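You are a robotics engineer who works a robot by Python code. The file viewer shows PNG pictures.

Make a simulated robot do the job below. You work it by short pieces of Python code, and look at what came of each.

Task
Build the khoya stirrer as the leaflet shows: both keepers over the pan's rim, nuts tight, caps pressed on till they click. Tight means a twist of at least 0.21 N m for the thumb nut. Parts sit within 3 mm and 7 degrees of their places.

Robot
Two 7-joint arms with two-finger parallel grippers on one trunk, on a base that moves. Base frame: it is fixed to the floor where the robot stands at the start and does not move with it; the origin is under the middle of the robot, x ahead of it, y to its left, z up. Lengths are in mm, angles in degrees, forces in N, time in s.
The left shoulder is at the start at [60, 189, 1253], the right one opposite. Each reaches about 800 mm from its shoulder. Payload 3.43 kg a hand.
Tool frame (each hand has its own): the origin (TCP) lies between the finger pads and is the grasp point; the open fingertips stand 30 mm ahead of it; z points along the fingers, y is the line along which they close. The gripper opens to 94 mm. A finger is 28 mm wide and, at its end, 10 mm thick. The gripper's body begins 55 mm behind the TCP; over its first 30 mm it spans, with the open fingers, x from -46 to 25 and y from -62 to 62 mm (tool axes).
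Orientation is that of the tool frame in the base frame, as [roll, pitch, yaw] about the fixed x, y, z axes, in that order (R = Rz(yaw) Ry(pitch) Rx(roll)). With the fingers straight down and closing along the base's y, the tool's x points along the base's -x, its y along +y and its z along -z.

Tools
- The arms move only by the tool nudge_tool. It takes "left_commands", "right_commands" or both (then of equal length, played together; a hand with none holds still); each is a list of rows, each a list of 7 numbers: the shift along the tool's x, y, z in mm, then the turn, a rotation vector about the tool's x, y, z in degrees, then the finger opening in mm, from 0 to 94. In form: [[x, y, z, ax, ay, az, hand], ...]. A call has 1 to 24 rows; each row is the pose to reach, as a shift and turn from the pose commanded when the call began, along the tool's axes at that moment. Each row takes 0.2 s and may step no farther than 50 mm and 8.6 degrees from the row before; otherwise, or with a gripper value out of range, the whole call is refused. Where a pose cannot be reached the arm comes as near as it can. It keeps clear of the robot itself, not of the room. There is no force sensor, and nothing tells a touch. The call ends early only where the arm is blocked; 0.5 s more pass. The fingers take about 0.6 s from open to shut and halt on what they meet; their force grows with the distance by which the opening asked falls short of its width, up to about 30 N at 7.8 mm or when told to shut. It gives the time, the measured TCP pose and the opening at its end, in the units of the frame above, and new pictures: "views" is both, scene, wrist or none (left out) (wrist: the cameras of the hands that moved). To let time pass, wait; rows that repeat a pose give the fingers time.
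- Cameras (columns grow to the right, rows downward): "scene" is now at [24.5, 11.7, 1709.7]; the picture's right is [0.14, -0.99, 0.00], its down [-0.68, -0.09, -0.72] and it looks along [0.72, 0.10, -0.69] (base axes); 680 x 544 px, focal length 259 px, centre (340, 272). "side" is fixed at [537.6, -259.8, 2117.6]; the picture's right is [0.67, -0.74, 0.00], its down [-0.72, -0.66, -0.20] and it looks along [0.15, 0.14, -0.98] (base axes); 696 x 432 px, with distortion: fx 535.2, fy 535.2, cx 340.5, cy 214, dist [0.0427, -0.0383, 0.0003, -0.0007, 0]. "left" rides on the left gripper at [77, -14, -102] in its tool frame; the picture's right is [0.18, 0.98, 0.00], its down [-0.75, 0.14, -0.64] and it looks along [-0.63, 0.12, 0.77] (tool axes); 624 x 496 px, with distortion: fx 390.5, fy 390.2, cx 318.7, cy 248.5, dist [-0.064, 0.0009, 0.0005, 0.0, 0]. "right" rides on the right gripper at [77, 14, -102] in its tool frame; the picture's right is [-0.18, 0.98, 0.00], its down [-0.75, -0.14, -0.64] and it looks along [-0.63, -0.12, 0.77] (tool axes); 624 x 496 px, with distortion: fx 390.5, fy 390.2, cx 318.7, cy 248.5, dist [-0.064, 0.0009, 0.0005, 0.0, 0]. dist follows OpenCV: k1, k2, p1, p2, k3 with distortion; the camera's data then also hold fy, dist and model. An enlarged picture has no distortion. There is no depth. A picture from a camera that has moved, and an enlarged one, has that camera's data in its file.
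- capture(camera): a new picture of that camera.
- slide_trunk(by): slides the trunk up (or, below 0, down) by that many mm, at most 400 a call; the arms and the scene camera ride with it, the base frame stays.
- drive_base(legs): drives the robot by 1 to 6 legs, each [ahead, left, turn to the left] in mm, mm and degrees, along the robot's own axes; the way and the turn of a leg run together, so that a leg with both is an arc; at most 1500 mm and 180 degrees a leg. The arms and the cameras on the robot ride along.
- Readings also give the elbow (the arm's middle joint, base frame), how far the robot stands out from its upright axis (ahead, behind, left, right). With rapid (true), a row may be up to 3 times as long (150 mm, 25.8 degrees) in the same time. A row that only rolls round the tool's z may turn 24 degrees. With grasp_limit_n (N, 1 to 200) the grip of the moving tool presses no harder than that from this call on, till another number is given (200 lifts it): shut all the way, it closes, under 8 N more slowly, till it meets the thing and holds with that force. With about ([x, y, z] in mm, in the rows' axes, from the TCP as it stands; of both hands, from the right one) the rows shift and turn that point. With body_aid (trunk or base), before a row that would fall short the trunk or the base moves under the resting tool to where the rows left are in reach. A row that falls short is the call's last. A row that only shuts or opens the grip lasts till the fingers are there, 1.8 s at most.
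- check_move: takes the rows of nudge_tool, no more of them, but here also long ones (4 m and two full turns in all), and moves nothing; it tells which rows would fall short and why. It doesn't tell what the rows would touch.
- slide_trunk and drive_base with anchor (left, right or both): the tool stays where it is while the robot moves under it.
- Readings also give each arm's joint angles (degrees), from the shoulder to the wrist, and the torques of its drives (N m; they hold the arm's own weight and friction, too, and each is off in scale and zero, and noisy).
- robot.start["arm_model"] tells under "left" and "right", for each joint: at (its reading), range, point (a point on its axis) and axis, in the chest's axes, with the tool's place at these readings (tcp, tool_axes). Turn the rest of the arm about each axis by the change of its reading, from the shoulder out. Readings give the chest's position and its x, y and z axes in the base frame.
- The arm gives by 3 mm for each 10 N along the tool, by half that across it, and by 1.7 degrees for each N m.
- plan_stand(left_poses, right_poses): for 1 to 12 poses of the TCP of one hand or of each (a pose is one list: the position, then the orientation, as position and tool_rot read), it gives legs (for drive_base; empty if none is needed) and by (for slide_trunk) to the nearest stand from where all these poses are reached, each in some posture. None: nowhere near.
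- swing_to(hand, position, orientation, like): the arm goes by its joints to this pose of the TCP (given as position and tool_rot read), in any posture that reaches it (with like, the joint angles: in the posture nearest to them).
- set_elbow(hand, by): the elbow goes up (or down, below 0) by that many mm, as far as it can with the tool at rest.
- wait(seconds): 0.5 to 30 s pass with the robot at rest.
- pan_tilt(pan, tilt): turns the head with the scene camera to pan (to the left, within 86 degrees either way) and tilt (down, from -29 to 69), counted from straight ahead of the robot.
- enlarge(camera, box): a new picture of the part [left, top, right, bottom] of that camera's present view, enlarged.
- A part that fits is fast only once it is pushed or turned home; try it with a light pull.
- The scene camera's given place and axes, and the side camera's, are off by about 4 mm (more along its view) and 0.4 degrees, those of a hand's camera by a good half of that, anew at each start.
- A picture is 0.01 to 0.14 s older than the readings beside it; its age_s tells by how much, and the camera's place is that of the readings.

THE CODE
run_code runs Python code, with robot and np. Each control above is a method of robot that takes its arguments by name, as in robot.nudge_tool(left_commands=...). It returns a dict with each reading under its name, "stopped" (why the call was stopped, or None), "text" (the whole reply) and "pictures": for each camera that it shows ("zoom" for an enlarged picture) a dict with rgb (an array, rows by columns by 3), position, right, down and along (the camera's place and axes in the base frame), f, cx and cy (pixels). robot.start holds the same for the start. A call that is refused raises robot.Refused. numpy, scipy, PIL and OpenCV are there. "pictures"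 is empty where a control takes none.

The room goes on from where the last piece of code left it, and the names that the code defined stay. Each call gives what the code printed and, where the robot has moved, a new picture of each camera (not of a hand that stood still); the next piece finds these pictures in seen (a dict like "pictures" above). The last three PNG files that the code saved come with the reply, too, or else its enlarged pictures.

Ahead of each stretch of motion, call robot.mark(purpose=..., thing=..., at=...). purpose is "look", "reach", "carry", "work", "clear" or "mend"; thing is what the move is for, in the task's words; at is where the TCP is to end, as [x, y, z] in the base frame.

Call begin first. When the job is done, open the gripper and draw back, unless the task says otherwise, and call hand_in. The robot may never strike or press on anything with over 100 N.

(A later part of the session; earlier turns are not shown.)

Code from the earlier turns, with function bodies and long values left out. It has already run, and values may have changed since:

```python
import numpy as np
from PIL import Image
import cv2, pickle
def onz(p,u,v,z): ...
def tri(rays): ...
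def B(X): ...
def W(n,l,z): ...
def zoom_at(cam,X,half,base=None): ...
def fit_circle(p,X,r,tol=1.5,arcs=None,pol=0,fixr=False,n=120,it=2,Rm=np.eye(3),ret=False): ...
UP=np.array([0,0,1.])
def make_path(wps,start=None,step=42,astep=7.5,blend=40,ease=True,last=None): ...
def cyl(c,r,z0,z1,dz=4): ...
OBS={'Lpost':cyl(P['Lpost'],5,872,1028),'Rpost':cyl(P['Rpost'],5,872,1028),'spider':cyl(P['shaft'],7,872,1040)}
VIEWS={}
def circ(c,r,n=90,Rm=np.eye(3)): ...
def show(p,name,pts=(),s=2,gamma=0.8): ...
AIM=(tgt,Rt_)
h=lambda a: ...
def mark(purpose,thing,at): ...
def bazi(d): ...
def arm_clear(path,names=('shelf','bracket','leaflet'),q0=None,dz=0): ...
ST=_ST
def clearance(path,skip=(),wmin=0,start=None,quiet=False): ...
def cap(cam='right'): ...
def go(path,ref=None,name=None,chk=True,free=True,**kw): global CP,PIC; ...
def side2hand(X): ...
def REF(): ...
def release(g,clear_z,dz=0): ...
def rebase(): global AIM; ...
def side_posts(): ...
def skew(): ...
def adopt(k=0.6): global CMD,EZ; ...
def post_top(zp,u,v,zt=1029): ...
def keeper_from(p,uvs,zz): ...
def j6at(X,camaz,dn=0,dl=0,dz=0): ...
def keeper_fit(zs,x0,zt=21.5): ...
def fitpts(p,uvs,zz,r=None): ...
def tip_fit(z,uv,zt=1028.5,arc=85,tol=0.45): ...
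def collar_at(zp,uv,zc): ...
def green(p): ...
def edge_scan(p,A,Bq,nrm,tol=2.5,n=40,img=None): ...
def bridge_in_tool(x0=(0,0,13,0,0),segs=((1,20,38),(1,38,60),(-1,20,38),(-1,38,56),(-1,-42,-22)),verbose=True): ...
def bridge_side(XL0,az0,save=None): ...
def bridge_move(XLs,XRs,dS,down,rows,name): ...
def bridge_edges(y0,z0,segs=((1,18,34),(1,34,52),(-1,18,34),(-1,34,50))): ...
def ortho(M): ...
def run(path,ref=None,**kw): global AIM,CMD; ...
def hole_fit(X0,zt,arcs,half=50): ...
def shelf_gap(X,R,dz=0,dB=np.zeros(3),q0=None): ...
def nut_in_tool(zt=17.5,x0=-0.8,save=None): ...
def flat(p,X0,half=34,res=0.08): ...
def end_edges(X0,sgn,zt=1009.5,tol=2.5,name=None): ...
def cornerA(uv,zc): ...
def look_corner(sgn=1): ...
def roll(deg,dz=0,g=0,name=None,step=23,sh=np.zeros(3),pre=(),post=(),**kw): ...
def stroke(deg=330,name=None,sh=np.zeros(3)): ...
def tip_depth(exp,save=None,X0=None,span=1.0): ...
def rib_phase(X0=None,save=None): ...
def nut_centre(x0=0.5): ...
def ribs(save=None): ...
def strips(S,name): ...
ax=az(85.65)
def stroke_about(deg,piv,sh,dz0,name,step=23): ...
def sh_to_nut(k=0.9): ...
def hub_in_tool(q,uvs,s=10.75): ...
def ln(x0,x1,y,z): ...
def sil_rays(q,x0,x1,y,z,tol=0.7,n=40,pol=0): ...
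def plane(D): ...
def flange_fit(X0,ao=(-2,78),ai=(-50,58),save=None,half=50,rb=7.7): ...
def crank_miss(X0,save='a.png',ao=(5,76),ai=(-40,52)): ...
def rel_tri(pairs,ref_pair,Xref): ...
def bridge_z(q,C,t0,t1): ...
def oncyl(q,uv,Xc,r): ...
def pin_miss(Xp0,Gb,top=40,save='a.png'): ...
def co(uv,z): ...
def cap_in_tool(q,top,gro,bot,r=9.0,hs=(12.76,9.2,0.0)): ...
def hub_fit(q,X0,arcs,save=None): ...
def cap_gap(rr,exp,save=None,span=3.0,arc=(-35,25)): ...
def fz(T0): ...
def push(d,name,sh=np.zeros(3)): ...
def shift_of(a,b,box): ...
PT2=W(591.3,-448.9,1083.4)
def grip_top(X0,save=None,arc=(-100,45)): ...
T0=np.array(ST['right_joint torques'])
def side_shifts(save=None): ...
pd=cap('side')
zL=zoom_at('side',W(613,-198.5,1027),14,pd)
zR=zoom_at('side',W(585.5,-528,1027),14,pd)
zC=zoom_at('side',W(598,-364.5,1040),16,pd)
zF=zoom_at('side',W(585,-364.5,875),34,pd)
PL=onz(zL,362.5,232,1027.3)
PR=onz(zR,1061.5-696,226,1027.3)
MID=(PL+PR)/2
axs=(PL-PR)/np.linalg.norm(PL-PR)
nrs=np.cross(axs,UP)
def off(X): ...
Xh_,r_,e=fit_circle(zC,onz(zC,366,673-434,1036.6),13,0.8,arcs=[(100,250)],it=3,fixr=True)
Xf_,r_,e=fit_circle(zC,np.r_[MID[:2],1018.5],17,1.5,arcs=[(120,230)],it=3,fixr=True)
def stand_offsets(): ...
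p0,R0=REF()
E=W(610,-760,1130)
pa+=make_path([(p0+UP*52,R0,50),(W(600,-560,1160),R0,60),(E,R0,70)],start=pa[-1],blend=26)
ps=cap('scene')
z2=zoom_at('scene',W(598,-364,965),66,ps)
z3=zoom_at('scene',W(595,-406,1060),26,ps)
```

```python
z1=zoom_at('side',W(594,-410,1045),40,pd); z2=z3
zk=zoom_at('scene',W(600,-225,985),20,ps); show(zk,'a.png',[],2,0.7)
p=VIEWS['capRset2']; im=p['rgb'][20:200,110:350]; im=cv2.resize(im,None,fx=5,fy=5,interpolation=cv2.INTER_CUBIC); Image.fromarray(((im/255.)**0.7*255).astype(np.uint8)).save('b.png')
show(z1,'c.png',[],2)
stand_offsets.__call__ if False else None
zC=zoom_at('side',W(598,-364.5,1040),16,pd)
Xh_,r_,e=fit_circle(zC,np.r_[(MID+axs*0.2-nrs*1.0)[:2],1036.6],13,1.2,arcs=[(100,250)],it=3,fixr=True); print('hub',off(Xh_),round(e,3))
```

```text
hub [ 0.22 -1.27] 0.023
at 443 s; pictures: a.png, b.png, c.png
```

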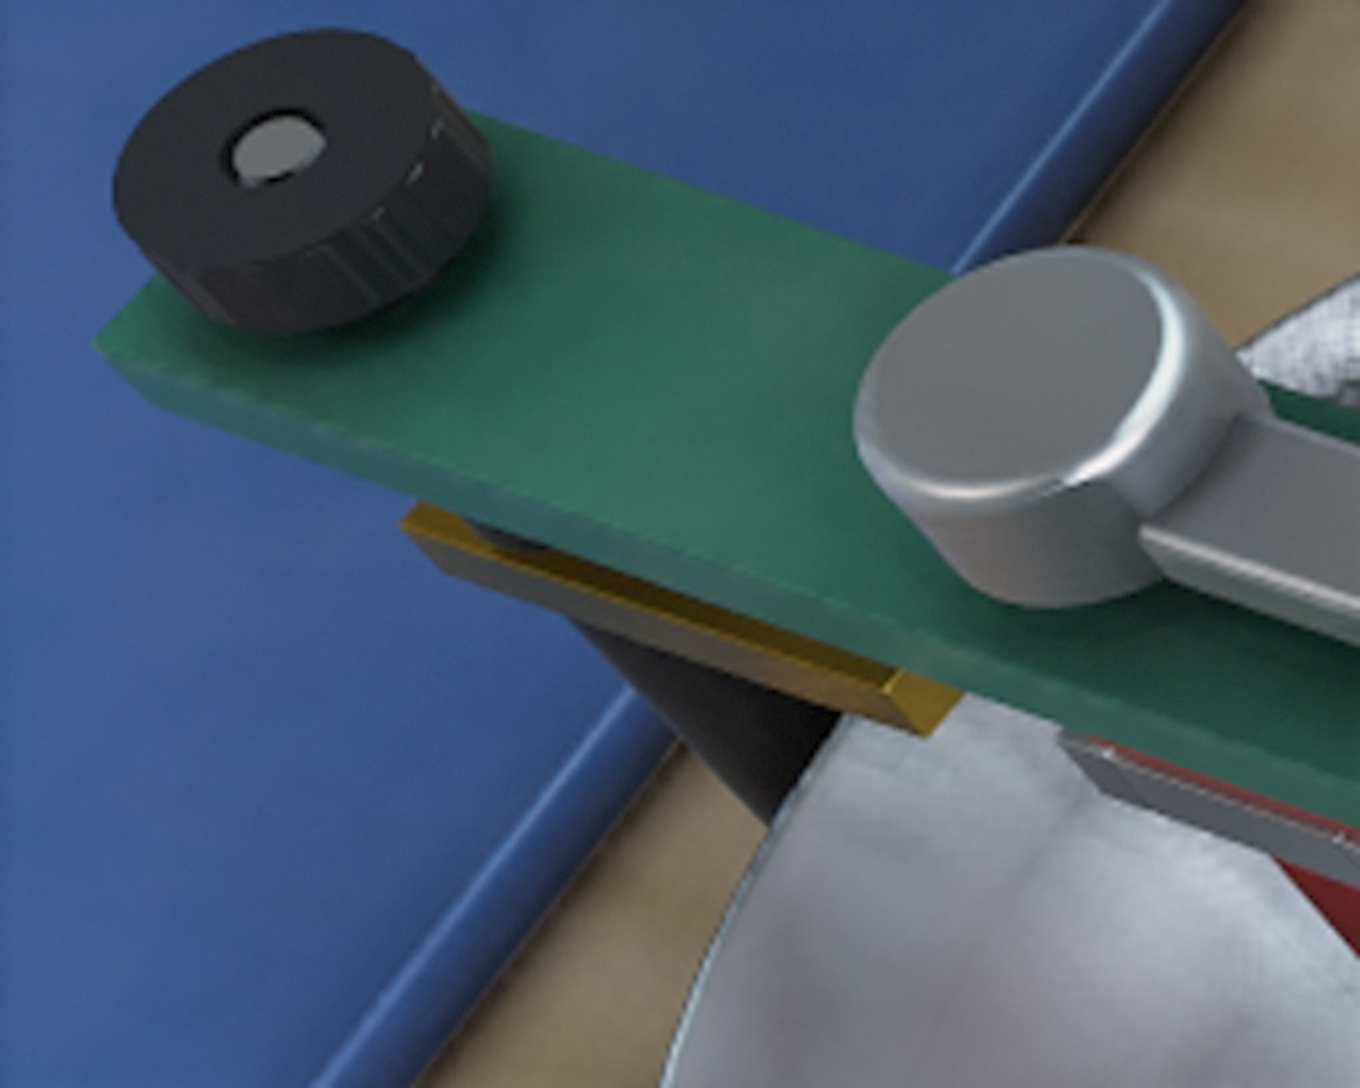

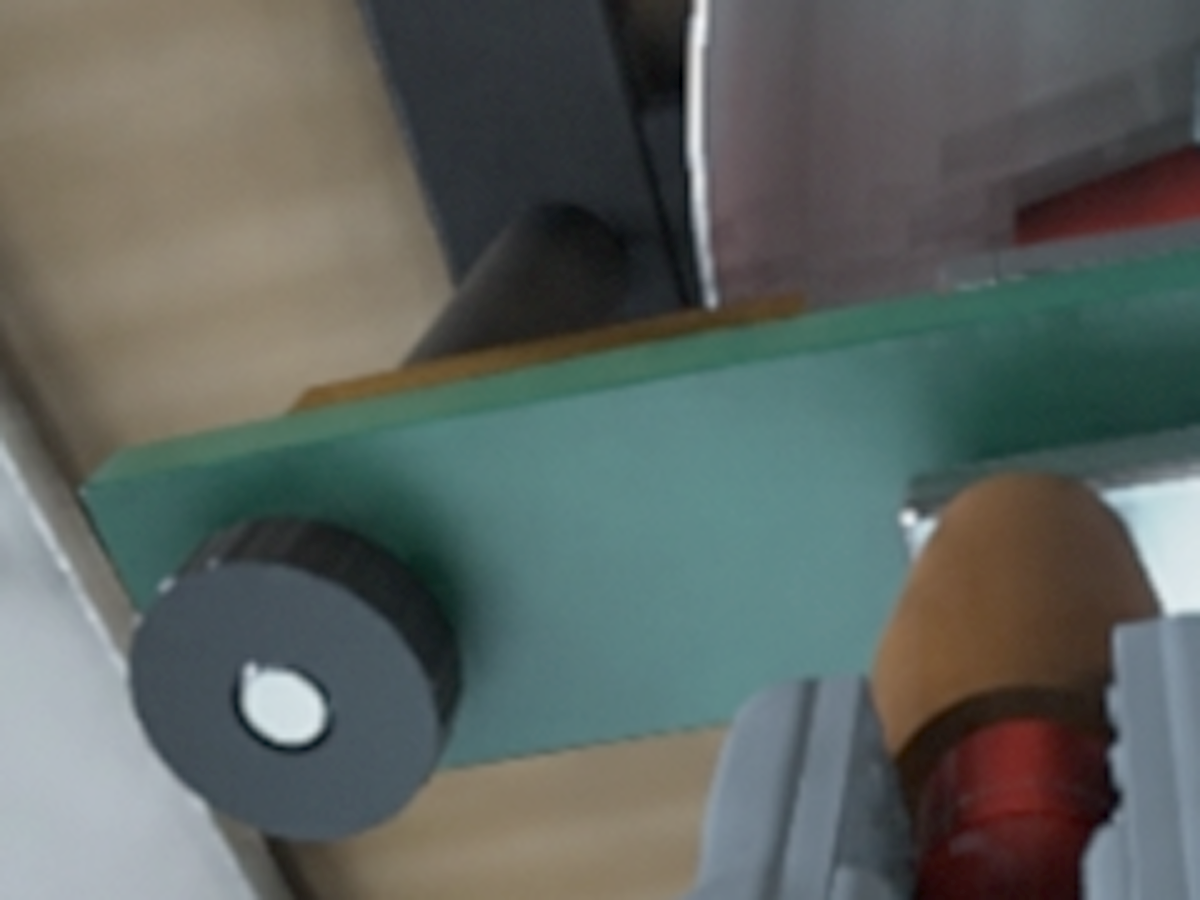

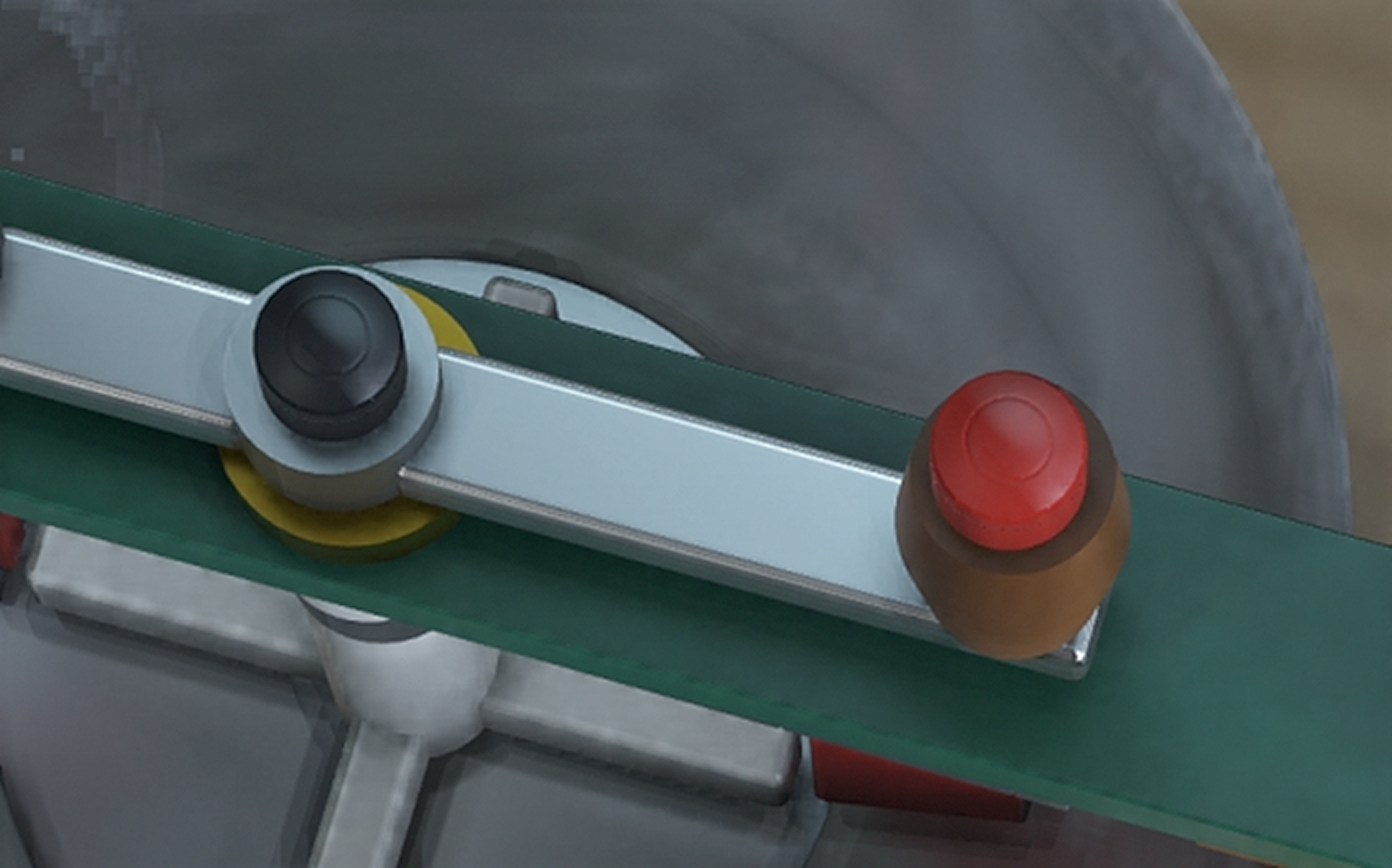

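```python
a_,b_=onz(zk,*h((400,522)),980),onz(zk,*h((883,688)),980); c_,d_=onz(zk,*h((93,343)),1009.5),onz(zk,*h((1359,778)),1009.5); print('left keeper',round(bazi(a_-b_),1),'bridge',round(bazi(c_-d_),1))
f=lambda u,z: onz(p,110+(u[0]-2)/5,20+(u[1]-2)/5,z)
a_,b_=f((800,294),974),f((305,390),974); c_,d_=f((940,293),1001),f((130,446),1001); print('right keeper',round(bazi(a_-b_),1),'bridge',round(bazi(c_-d_),1))
K=onz(z1,*h((329,335)),1052.3); o=rel_tri({'red dome':((1009,437),(822,492))},((329,335),(372,480)),K); print('red above black',round(o['red dome'][2]-K[2],1),'offsets',off(K),off(o['red dome']))
print(ST['right_grip_width'],ST['left_grip_width'],ST['time'])
```

```text
left keeper 85.6 bridge 85.5
right keeper 85.2 bridge 85.0
red dome [ 590.34 -449.54 1089.96] [0.1, 0.1]
red above black 37.7 offsets [-0.56 -0.99] [-84.23  -0.58]
70.0 94.1 442.7
at 443 s; pictures: none, as the robot has not moved
```

```python
def two_view(Xs,rr,name):
    out={}; ims=[]
    for cam,base,half,X0 in (('side',pd,14,Xs[0]),('scene',ps,8,Xs[1])):
        z=zoom_at(cam,X0,half,base); ca=bazi(z['position']-X0); tol=0.9
        Xr,_,e1=fit_circle(z,X0,rr,tol,arcs=[(ca-65,ca+65)],fixr=True,it=3,n=240)
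        Xb,_,e2=fit_circle(z,X0+UP*0.4,9,tol,arcs=[(ca-55,ca+55)],fixr=True,it=3,n=240)
        out[cam]=(z,Xr,Xb); ims.append(show(z,None,[circ(Xr,rr),circ(Xb,9)],1,0.6)[:430]); print(cam,round(ca),round(e1,3),round(e2,3),B(Xb-Xr))
    rs=[]
    for z,Xr,Xb in out.values():
        d=Xb-z['position']; rs.append((z['position']-Xr,d/np.linalg.norm(d)))
    X,e=tri(rs); print(name,'cap bottom relative to the face under it',B(X),e); return np.hstack(ims)
dS=onz(z2,*h((372,480)),1052.3)-K
a=two_view((np.r_[K[:2],1036.6],np.r_[(K+dS)[:2],1036.6]),13,'black')
Rr_=o['red dome']; b=two_view((np.r_[Rr_[:2],1073.8],np.r_[(Rr_+dS)[:2],1073.8]),12,'red')
Image.fromarray(np.vstack([a,b])).save('a.png')
```

```text
side -154 0.018 0.031 [-0.09 -0.39  0.4 ]
scene -121 0.024 0.008 [-0.3   0.28  0.4 ]
black cap bottom relative to the face under it [-0.5  -0.43  1.23] [0.2, 0.2]
side -169 0.018 0.016 [-0.17  0.35  0.4 ]
scene -125 0.007 0.003 [-0.05  0.76  0.4 ]
red cap bottom relative to the face under it [-0.33  0.33  0.99] [0.01, 0.01]
at 443 s; pictures: a.png
```

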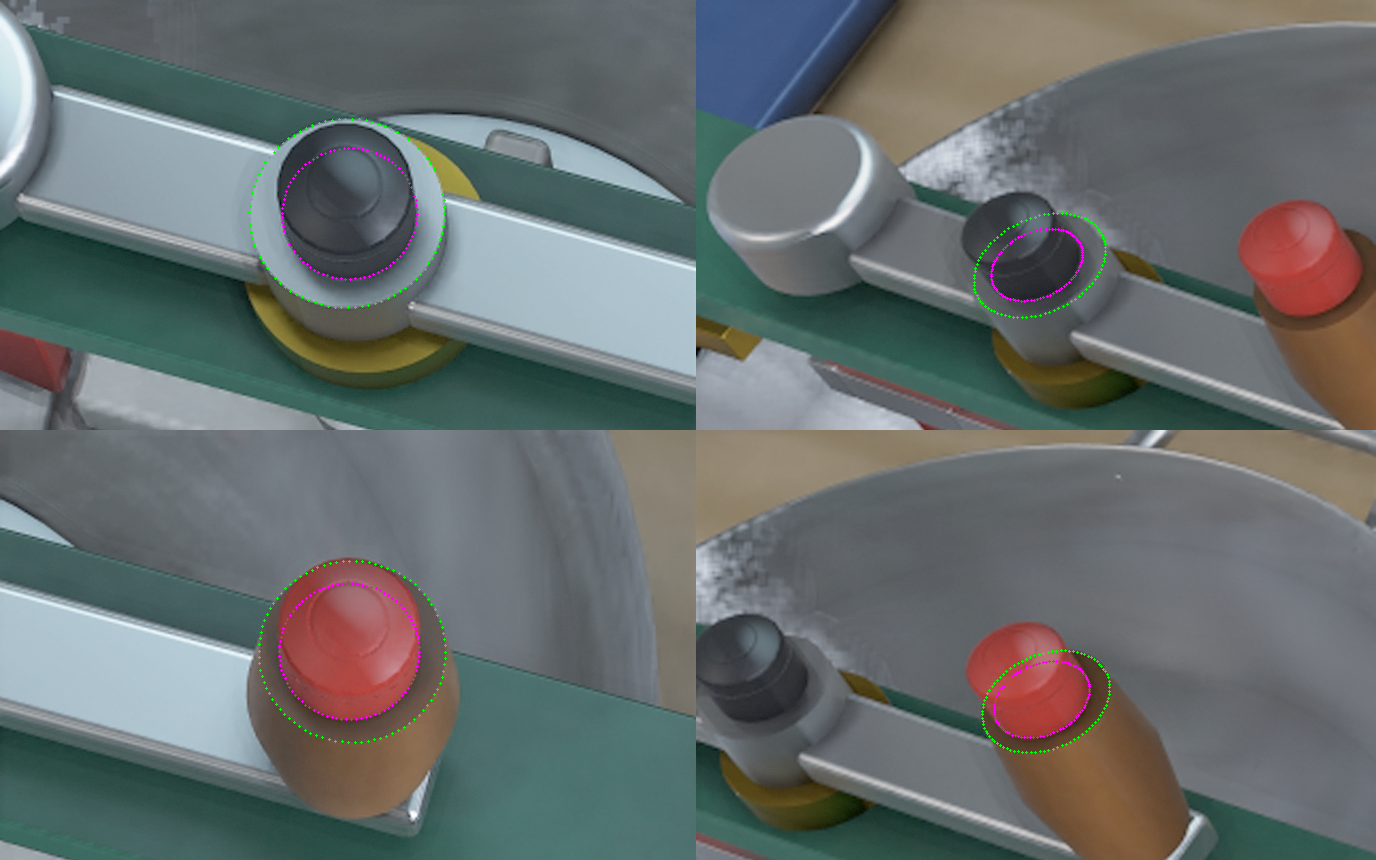

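Request:
hand_in()

```text
Handed in.
```

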